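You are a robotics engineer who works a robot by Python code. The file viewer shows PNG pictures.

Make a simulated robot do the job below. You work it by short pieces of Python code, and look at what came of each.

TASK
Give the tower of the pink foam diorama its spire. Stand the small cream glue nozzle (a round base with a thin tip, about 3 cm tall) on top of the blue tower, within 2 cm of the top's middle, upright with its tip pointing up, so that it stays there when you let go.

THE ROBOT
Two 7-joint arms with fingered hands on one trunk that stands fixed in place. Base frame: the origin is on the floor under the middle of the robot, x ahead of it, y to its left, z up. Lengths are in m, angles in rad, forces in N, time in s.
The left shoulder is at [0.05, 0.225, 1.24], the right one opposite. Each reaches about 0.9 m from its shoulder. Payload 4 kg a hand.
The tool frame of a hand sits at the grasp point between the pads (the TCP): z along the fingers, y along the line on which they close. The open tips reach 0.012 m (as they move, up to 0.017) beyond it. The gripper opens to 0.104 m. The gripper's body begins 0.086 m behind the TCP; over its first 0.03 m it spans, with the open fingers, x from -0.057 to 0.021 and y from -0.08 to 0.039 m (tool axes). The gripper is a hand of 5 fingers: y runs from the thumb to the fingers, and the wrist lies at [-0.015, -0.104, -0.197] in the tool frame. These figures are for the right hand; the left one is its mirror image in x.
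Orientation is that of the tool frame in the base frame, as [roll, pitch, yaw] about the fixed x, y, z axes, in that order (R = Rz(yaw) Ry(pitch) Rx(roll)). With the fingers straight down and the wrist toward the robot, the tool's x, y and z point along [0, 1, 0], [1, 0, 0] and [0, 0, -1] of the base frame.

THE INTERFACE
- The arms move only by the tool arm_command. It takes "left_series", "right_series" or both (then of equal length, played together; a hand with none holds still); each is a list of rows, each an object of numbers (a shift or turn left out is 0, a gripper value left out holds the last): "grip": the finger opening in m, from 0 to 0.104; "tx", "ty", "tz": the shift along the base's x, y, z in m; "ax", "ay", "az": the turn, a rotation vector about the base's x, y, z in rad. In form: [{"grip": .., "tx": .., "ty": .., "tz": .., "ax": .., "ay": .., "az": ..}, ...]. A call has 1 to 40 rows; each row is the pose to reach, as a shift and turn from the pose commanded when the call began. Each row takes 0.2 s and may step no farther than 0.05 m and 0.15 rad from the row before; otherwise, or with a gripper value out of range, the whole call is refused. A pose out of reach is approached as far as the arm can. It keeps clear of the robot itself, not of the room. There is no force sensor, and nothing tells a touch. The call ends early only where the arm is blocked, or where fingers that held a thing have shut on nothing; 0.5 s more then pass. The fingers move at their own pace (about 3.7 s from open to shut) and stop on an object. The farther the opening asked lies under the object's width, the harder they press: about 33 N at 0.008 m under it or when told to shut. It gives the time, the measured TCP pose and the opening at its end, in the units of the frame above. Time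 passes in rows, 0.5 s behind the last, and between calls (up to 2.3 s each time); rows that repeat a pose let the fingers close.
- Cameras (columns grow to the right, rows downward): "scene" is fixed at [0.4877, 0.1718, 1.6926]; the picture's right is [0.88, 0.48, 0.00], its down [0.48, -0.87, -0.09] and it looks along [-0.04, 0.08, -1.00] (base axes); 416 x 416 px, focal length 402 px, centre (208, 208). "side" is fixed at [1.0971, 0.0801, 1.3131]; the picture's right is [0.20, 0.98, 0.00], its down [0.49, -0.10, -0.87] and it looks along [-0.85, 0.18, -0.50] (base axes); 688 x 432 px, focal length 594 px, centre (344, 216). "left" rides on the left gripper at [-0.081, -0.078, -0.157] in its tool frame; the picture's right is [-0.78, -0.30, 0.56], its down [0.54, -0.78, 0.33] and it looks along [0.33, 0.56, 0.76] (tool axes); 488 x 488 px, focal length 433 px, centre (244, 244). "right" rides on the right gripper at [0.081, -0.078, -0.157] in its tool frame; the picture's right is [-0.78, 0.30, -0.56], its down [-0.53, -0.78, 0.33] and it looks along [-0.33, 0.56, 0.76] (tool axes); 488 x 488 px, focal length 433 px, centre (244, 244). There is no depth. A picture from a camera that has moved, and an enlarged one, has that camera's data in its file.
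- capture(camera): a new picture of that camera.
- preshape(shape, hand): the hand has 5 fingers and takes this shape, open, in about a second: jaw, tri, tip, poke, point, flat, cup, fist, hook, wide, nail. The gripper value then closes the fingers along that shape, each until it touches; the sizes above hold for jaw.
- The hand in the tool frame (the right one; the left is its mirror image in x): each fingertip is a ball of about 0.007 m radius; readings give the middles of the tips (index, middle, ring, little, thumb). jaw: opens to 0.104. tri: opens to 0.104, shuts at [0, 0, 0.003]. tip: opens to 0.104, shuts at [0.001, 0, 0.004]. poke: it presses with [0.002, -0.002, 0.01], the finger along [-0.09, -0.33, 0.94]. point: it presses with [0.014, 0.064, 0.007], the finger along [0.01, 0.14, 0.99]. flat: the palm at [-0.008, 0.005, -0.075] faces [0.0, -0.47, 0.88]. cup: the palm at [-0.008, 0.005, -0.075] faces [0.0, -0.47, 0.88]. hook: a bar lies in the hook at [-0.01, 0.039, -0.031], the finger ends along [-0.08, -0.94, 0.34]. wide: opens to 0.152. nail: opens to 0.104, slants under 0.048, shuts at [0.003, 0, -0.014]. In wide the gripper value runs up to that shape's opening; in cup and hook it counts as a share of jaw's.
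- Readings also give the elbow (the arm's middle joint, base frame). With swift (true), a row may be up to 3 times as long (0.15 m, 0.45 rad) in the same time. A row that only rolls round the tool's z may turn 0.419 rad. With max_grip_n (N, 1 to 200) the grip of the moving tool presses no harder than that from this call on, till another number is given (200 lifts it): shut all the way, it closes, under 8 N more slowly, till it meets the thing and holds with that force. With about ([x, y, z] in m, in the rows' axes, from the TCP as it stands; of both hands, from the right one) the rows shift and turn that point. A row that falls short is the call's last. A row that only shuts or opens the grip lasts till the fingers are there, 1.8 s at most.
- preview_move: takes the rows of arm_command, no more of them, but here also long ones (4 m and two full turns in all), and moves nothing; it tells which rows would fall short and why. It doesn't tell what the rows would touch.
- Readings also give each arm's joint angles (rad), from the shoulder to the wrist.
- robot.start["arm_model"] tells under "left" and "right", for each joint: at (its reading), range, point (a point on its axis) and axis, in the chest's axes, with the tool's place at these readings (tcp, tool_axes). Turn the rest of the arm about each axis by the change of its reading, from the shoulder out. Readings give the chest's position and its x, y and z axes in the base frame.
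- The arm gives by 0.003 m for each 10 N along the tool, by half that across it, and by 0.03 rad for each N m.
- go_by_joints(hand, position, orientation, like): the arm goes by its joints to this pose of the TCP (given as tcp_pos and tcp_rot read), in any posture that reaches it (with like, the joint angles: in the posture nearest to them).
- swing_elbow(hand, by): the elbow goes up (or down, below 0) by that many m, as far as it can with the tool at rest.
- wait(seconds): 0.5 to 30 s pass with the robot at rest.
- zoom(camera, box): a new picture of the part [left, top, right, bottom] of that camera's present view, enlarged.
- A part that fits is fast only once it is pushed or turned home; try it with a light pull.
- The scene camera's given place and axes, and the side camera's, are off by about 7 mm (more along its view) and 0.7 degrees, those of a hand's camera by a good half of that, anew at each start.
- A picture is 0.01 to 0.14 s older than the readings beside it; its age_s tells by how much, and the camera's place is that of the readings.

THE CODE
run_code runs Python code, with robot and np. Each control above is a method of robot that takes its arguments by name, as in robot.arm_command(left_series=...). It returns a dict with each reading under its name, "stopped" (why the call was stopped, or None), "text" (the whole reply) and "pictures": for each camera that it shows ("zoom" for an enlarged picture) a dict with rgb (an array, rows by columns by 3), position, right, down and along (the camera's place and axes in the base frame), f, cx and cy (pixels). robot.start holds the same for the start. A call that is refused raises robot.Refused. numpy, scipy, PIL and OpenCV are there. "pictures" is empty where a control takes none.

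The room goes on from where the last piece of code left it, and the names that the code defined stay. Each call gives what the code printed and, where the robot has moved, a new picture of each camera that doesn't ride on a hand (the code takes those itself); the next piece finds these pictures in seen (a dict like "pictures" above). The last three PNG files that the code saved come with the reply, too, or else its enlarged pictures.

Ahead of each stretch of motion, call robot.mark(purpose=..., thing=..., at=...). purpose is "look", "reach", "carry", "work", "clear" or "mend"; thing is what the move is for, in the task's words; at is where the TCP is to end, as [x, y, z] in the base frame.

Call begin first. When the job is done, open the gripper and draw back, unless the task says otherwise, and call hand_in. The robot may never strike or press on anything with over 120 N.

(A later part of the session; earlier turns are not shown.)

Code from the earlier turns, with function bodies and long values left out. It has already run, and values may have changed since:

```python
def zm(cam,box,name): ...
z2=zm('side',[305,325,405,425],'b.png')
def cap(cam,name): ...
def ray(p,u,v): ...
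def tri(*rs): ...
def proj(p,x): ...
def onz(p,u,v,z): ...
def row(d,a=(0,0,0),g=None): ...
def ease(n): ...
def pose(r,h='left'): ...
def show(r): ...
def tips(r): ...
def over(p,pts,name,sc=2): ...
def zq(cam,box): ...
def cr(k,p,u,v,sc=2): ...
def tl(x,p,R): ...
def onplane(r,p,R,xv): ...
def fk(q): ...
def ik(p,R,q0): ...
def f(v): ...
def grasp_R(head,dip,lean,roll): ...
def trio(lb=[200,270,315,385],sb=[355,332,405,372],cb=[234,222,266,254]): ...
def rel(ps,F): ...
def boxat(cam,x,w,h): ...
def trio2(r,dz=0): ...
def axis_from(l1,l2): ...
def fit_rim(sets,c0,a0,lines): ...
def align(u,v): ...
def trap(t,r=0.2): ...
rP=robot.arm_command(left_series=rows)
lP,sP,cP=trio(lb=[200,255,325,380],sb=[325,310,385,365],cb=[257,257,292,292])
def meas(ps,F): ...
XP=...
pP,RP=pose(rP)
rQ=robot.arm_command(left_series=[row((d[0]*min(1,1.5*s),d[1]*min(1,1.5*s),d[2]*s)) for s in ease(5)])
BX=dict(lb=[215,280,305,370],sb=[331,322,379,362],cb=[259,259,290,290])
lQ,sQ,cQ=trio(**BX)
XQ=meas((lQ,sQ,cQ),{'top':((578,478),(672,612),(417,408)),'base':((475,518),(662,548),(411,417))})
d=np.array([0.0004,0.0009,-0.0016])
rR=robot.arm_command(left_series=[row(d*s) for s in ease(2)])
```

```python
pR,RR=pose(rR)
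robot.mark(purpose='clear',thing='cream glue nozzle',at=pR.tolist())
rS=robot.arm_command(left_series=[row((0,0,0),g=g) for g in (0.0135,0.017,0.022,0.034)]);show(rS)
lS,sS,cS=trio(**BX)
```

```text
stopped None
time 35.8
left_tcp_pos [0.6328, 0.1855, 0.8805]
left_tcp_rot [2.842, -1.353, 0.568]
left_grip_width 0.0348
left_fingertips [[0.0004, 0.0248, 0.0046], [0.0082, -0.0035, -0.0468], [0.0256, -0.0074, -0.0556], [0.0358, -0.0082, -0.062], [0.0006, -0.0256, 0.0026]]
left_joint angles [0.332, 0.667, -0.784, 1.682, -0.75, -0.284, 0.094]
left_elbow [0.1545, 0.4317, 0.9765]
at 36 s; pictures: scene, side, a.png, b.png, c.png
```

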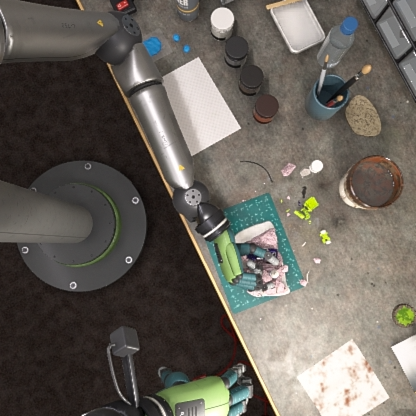

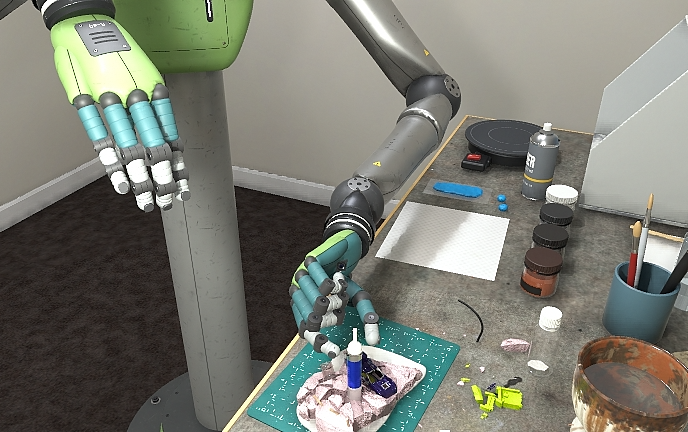

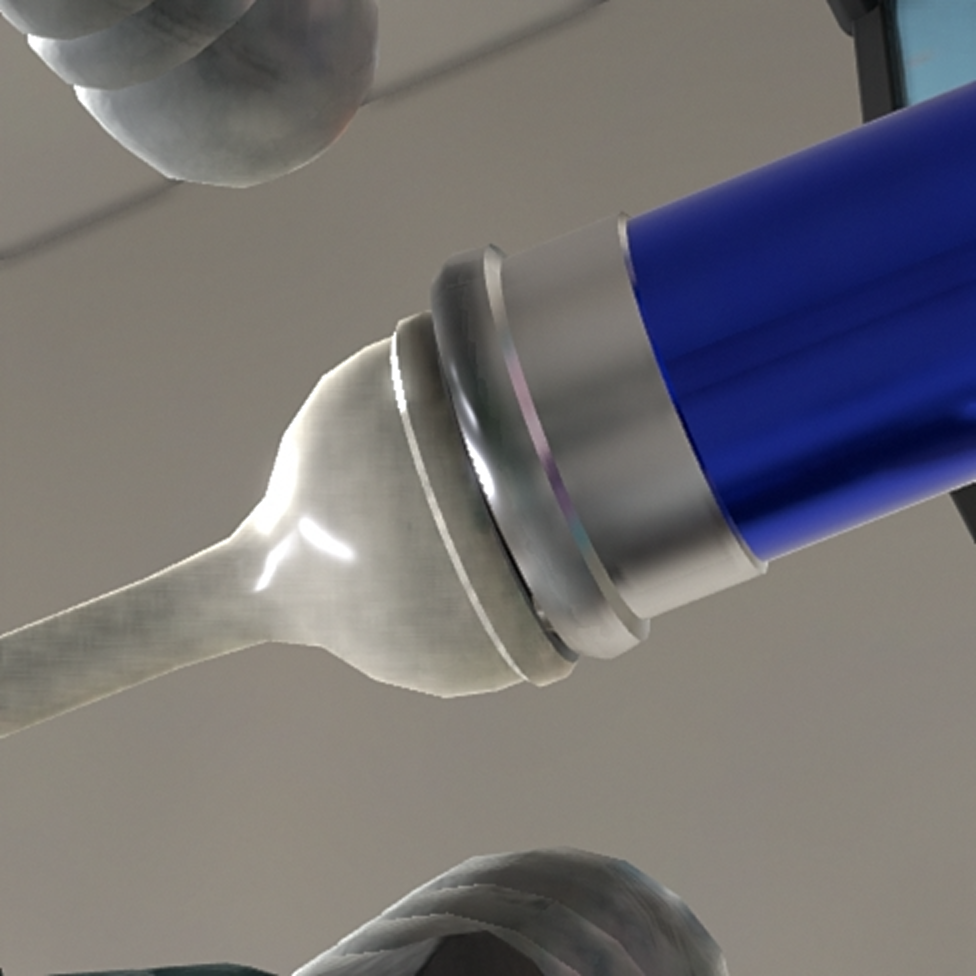

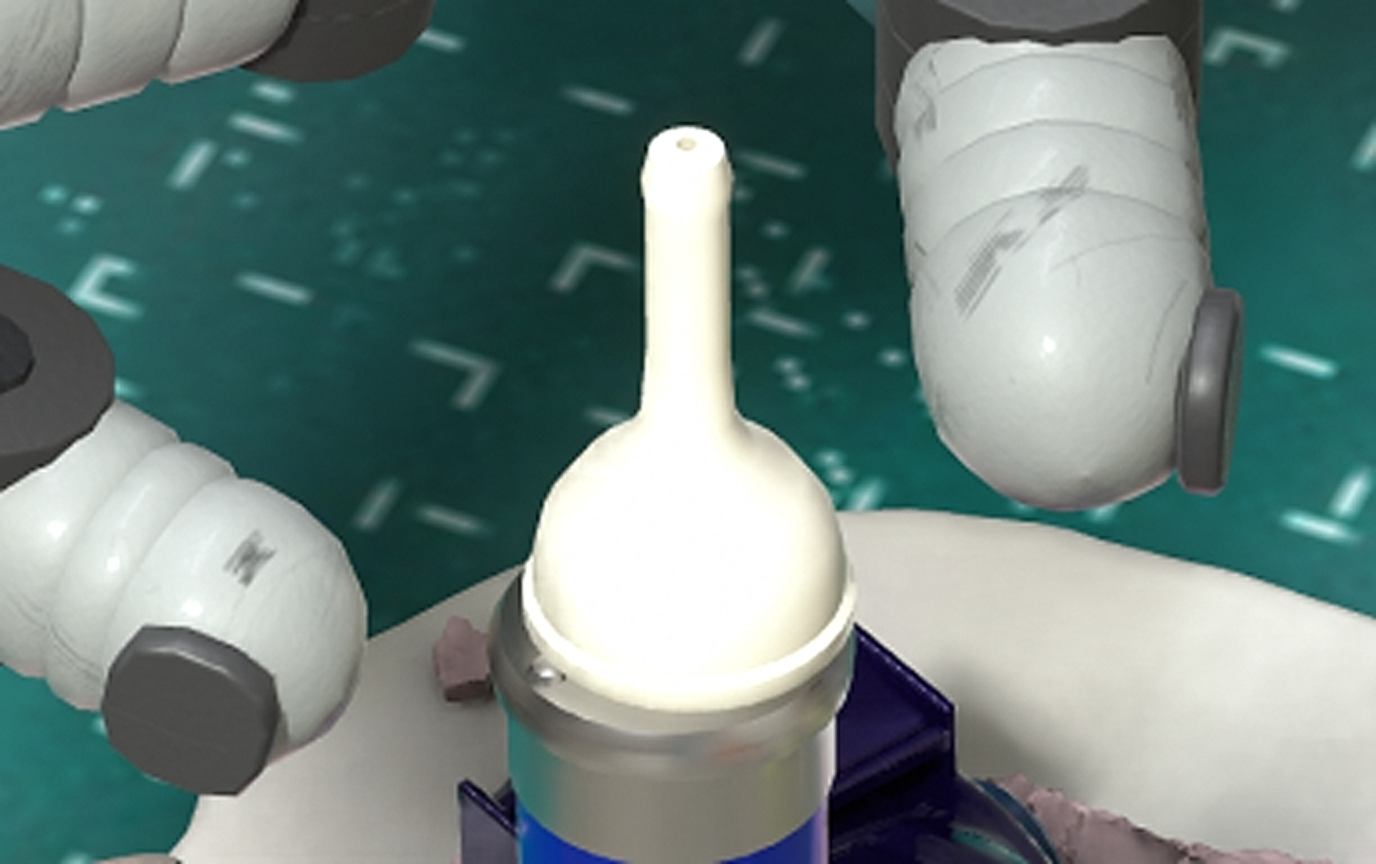

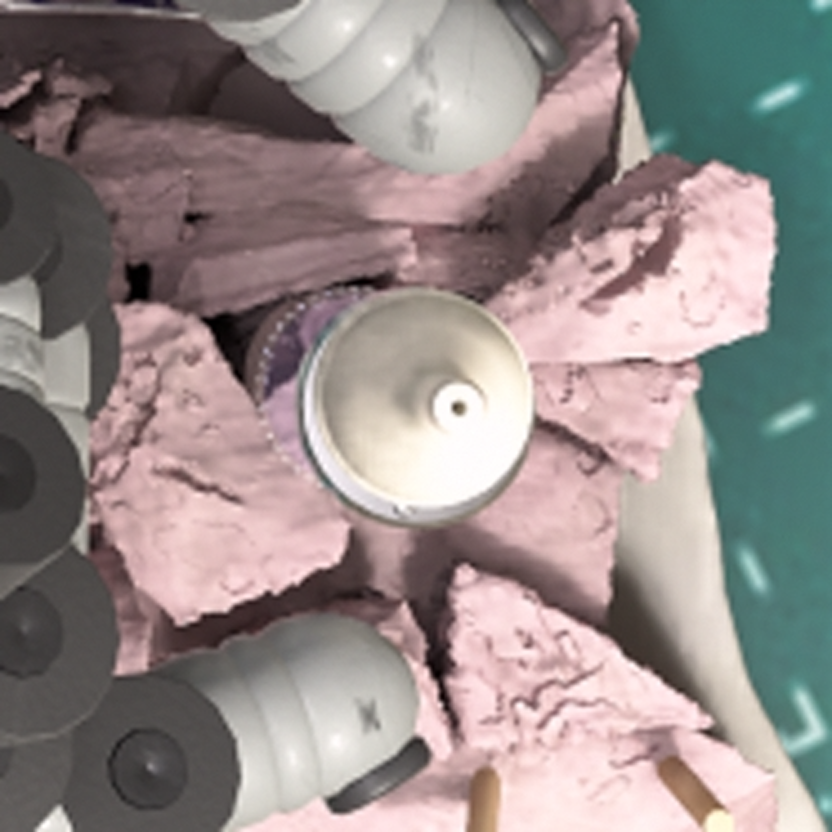

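```python
zb=-RR[:,2]
d=np.array([-0.12,0.015,0.08]);c1=zb*0.06;c2=zb*0.10+np.array([0,0.01,0.02])
rows=[row(3*(1-s)**2*s*c1+3*(1-s)*s*s*c2+s**3*d,g=0.034+(0.104-0.034)*(i+1)/13) for i,s in enumerate(ease(13))]
rows[-1]['grip']=0.104
pv=robot.preview_move(left_series=rows);print(pv['text'])
if 'every row is in reach' in pv['text']:
    robot.mark(purpose='clear',thing='cream glue nozzle',at=(pR+d).tolist())
    rT=robot.arm_command(left_series=rows);show(rT)
    sT=zq('side',BX['sb']);cT=zq('scene',BX['cb']);cT2=zq('scene',[235,235,305,305])
    for p,n in zip((sT,cT,cT2),'abc'):over(p,[],n+'.png')
```

```text
every row is in reach
left fingertips at the last pose, as now bent (base frame): [[0.522, 0.178, 0.961], [0.468, 0.193, 0.979], [0.462, 0.195, 0.996], [0.457, 0.196, 1.008], [0.508, 0.225, 0.959]]
stopped None
time 38.7
left_tcp_pos [0.5109, 0.2003, 0.961]
left_tcp_rot [2.844, -1.351, 0.566]
left_grip_width 0.0919
left_fingertips [[0.0002, 0.0582, 0.0023], [0.0082, -0.0035, -0.0468], [0.0256, -0.0074, -0.0556], [0.0358, -0.0082, -0.062], [-0.0006, -0.058, 0.0019]]
left_joint angles [0.148, 0.988, -0.771, 2.213, -0.641, -0.557, 0.066]
left_elbow [0.0942, 0.507, 1.0404]
at 39 s; pictures: scene, side, a.png, b.png, c.png
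```

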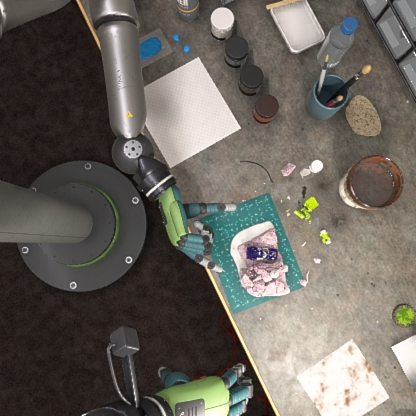

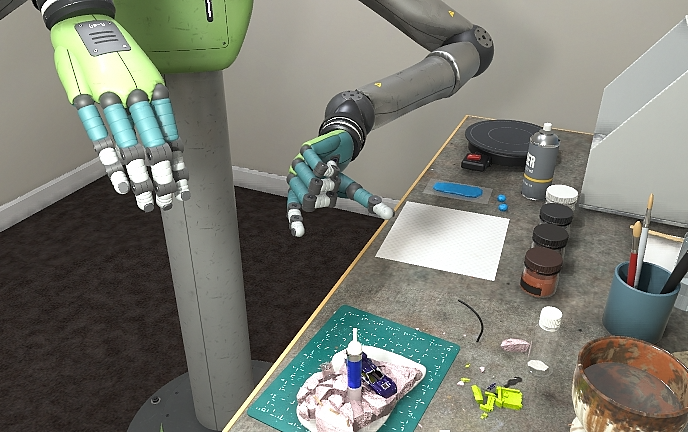

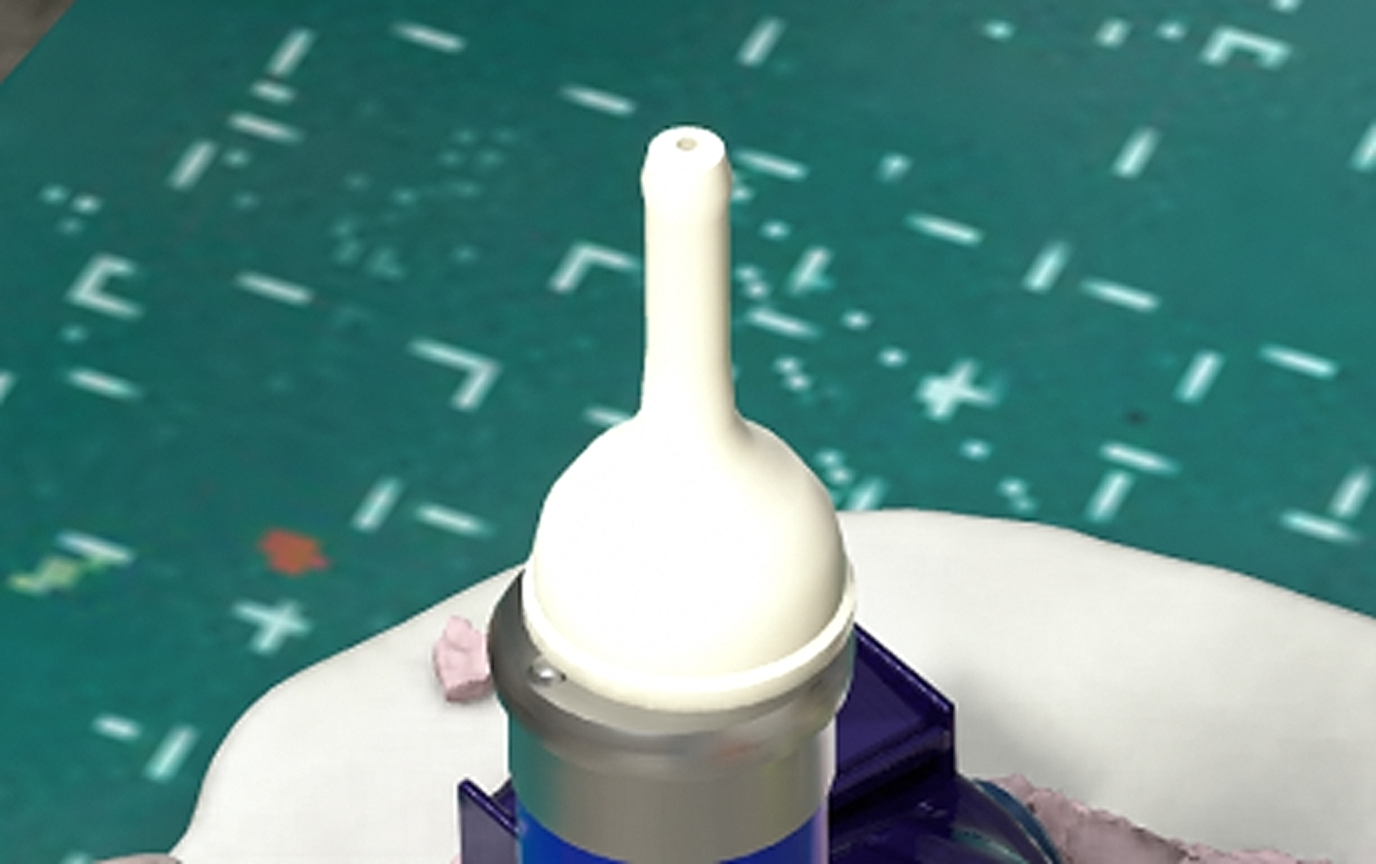

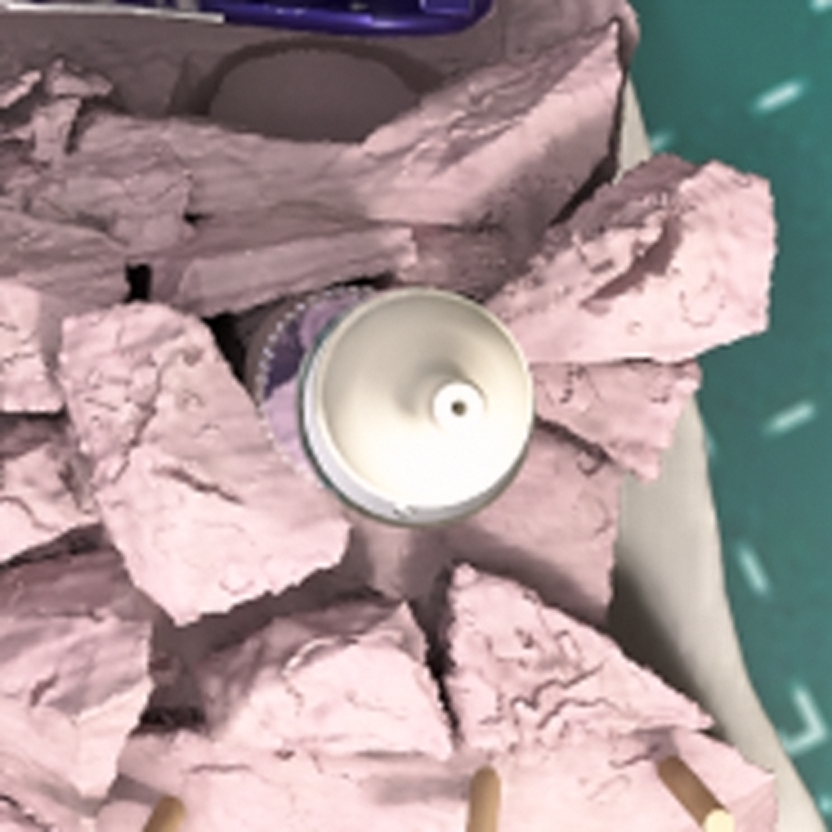

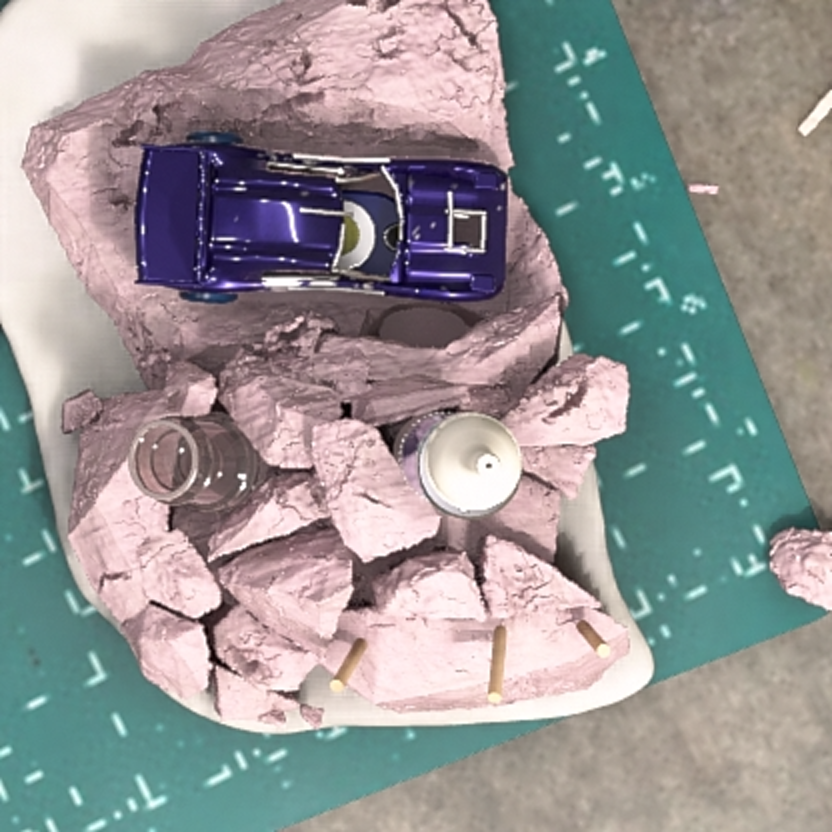

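```python
XT=meas((None,sT,cT),{'top':(None,(672,612),(417,408)),'base':(None,(690,604),(423,397)),'tip':(None,(686,144),(457,407))})
v=XT['tip']-XT['base'];print(XT['base']-XT['top'],np.degrees(np.arccos(v[2]/np.linalg.norm(v))))
```

```text
top [0.6367 0.1891 0.8777] [0.0018, 0.0018] [0.6367 0.1891 0.8777]
base [0.6366 0.1901 0.878 ] [0.0018, 0.0018] [0.6366 0.1901 0.878 ]
tip [0.6342 0.19   0.905 ] [0.0017, 0.0017] [0.6342 0.19   0.905 ]
[-1.e-04  1.e-03  3.e-04] 5.083992241403405
at 39 s; pictures: none, as the robot has not moved
```

Request:
hand_in()

```text
Handed in.
```

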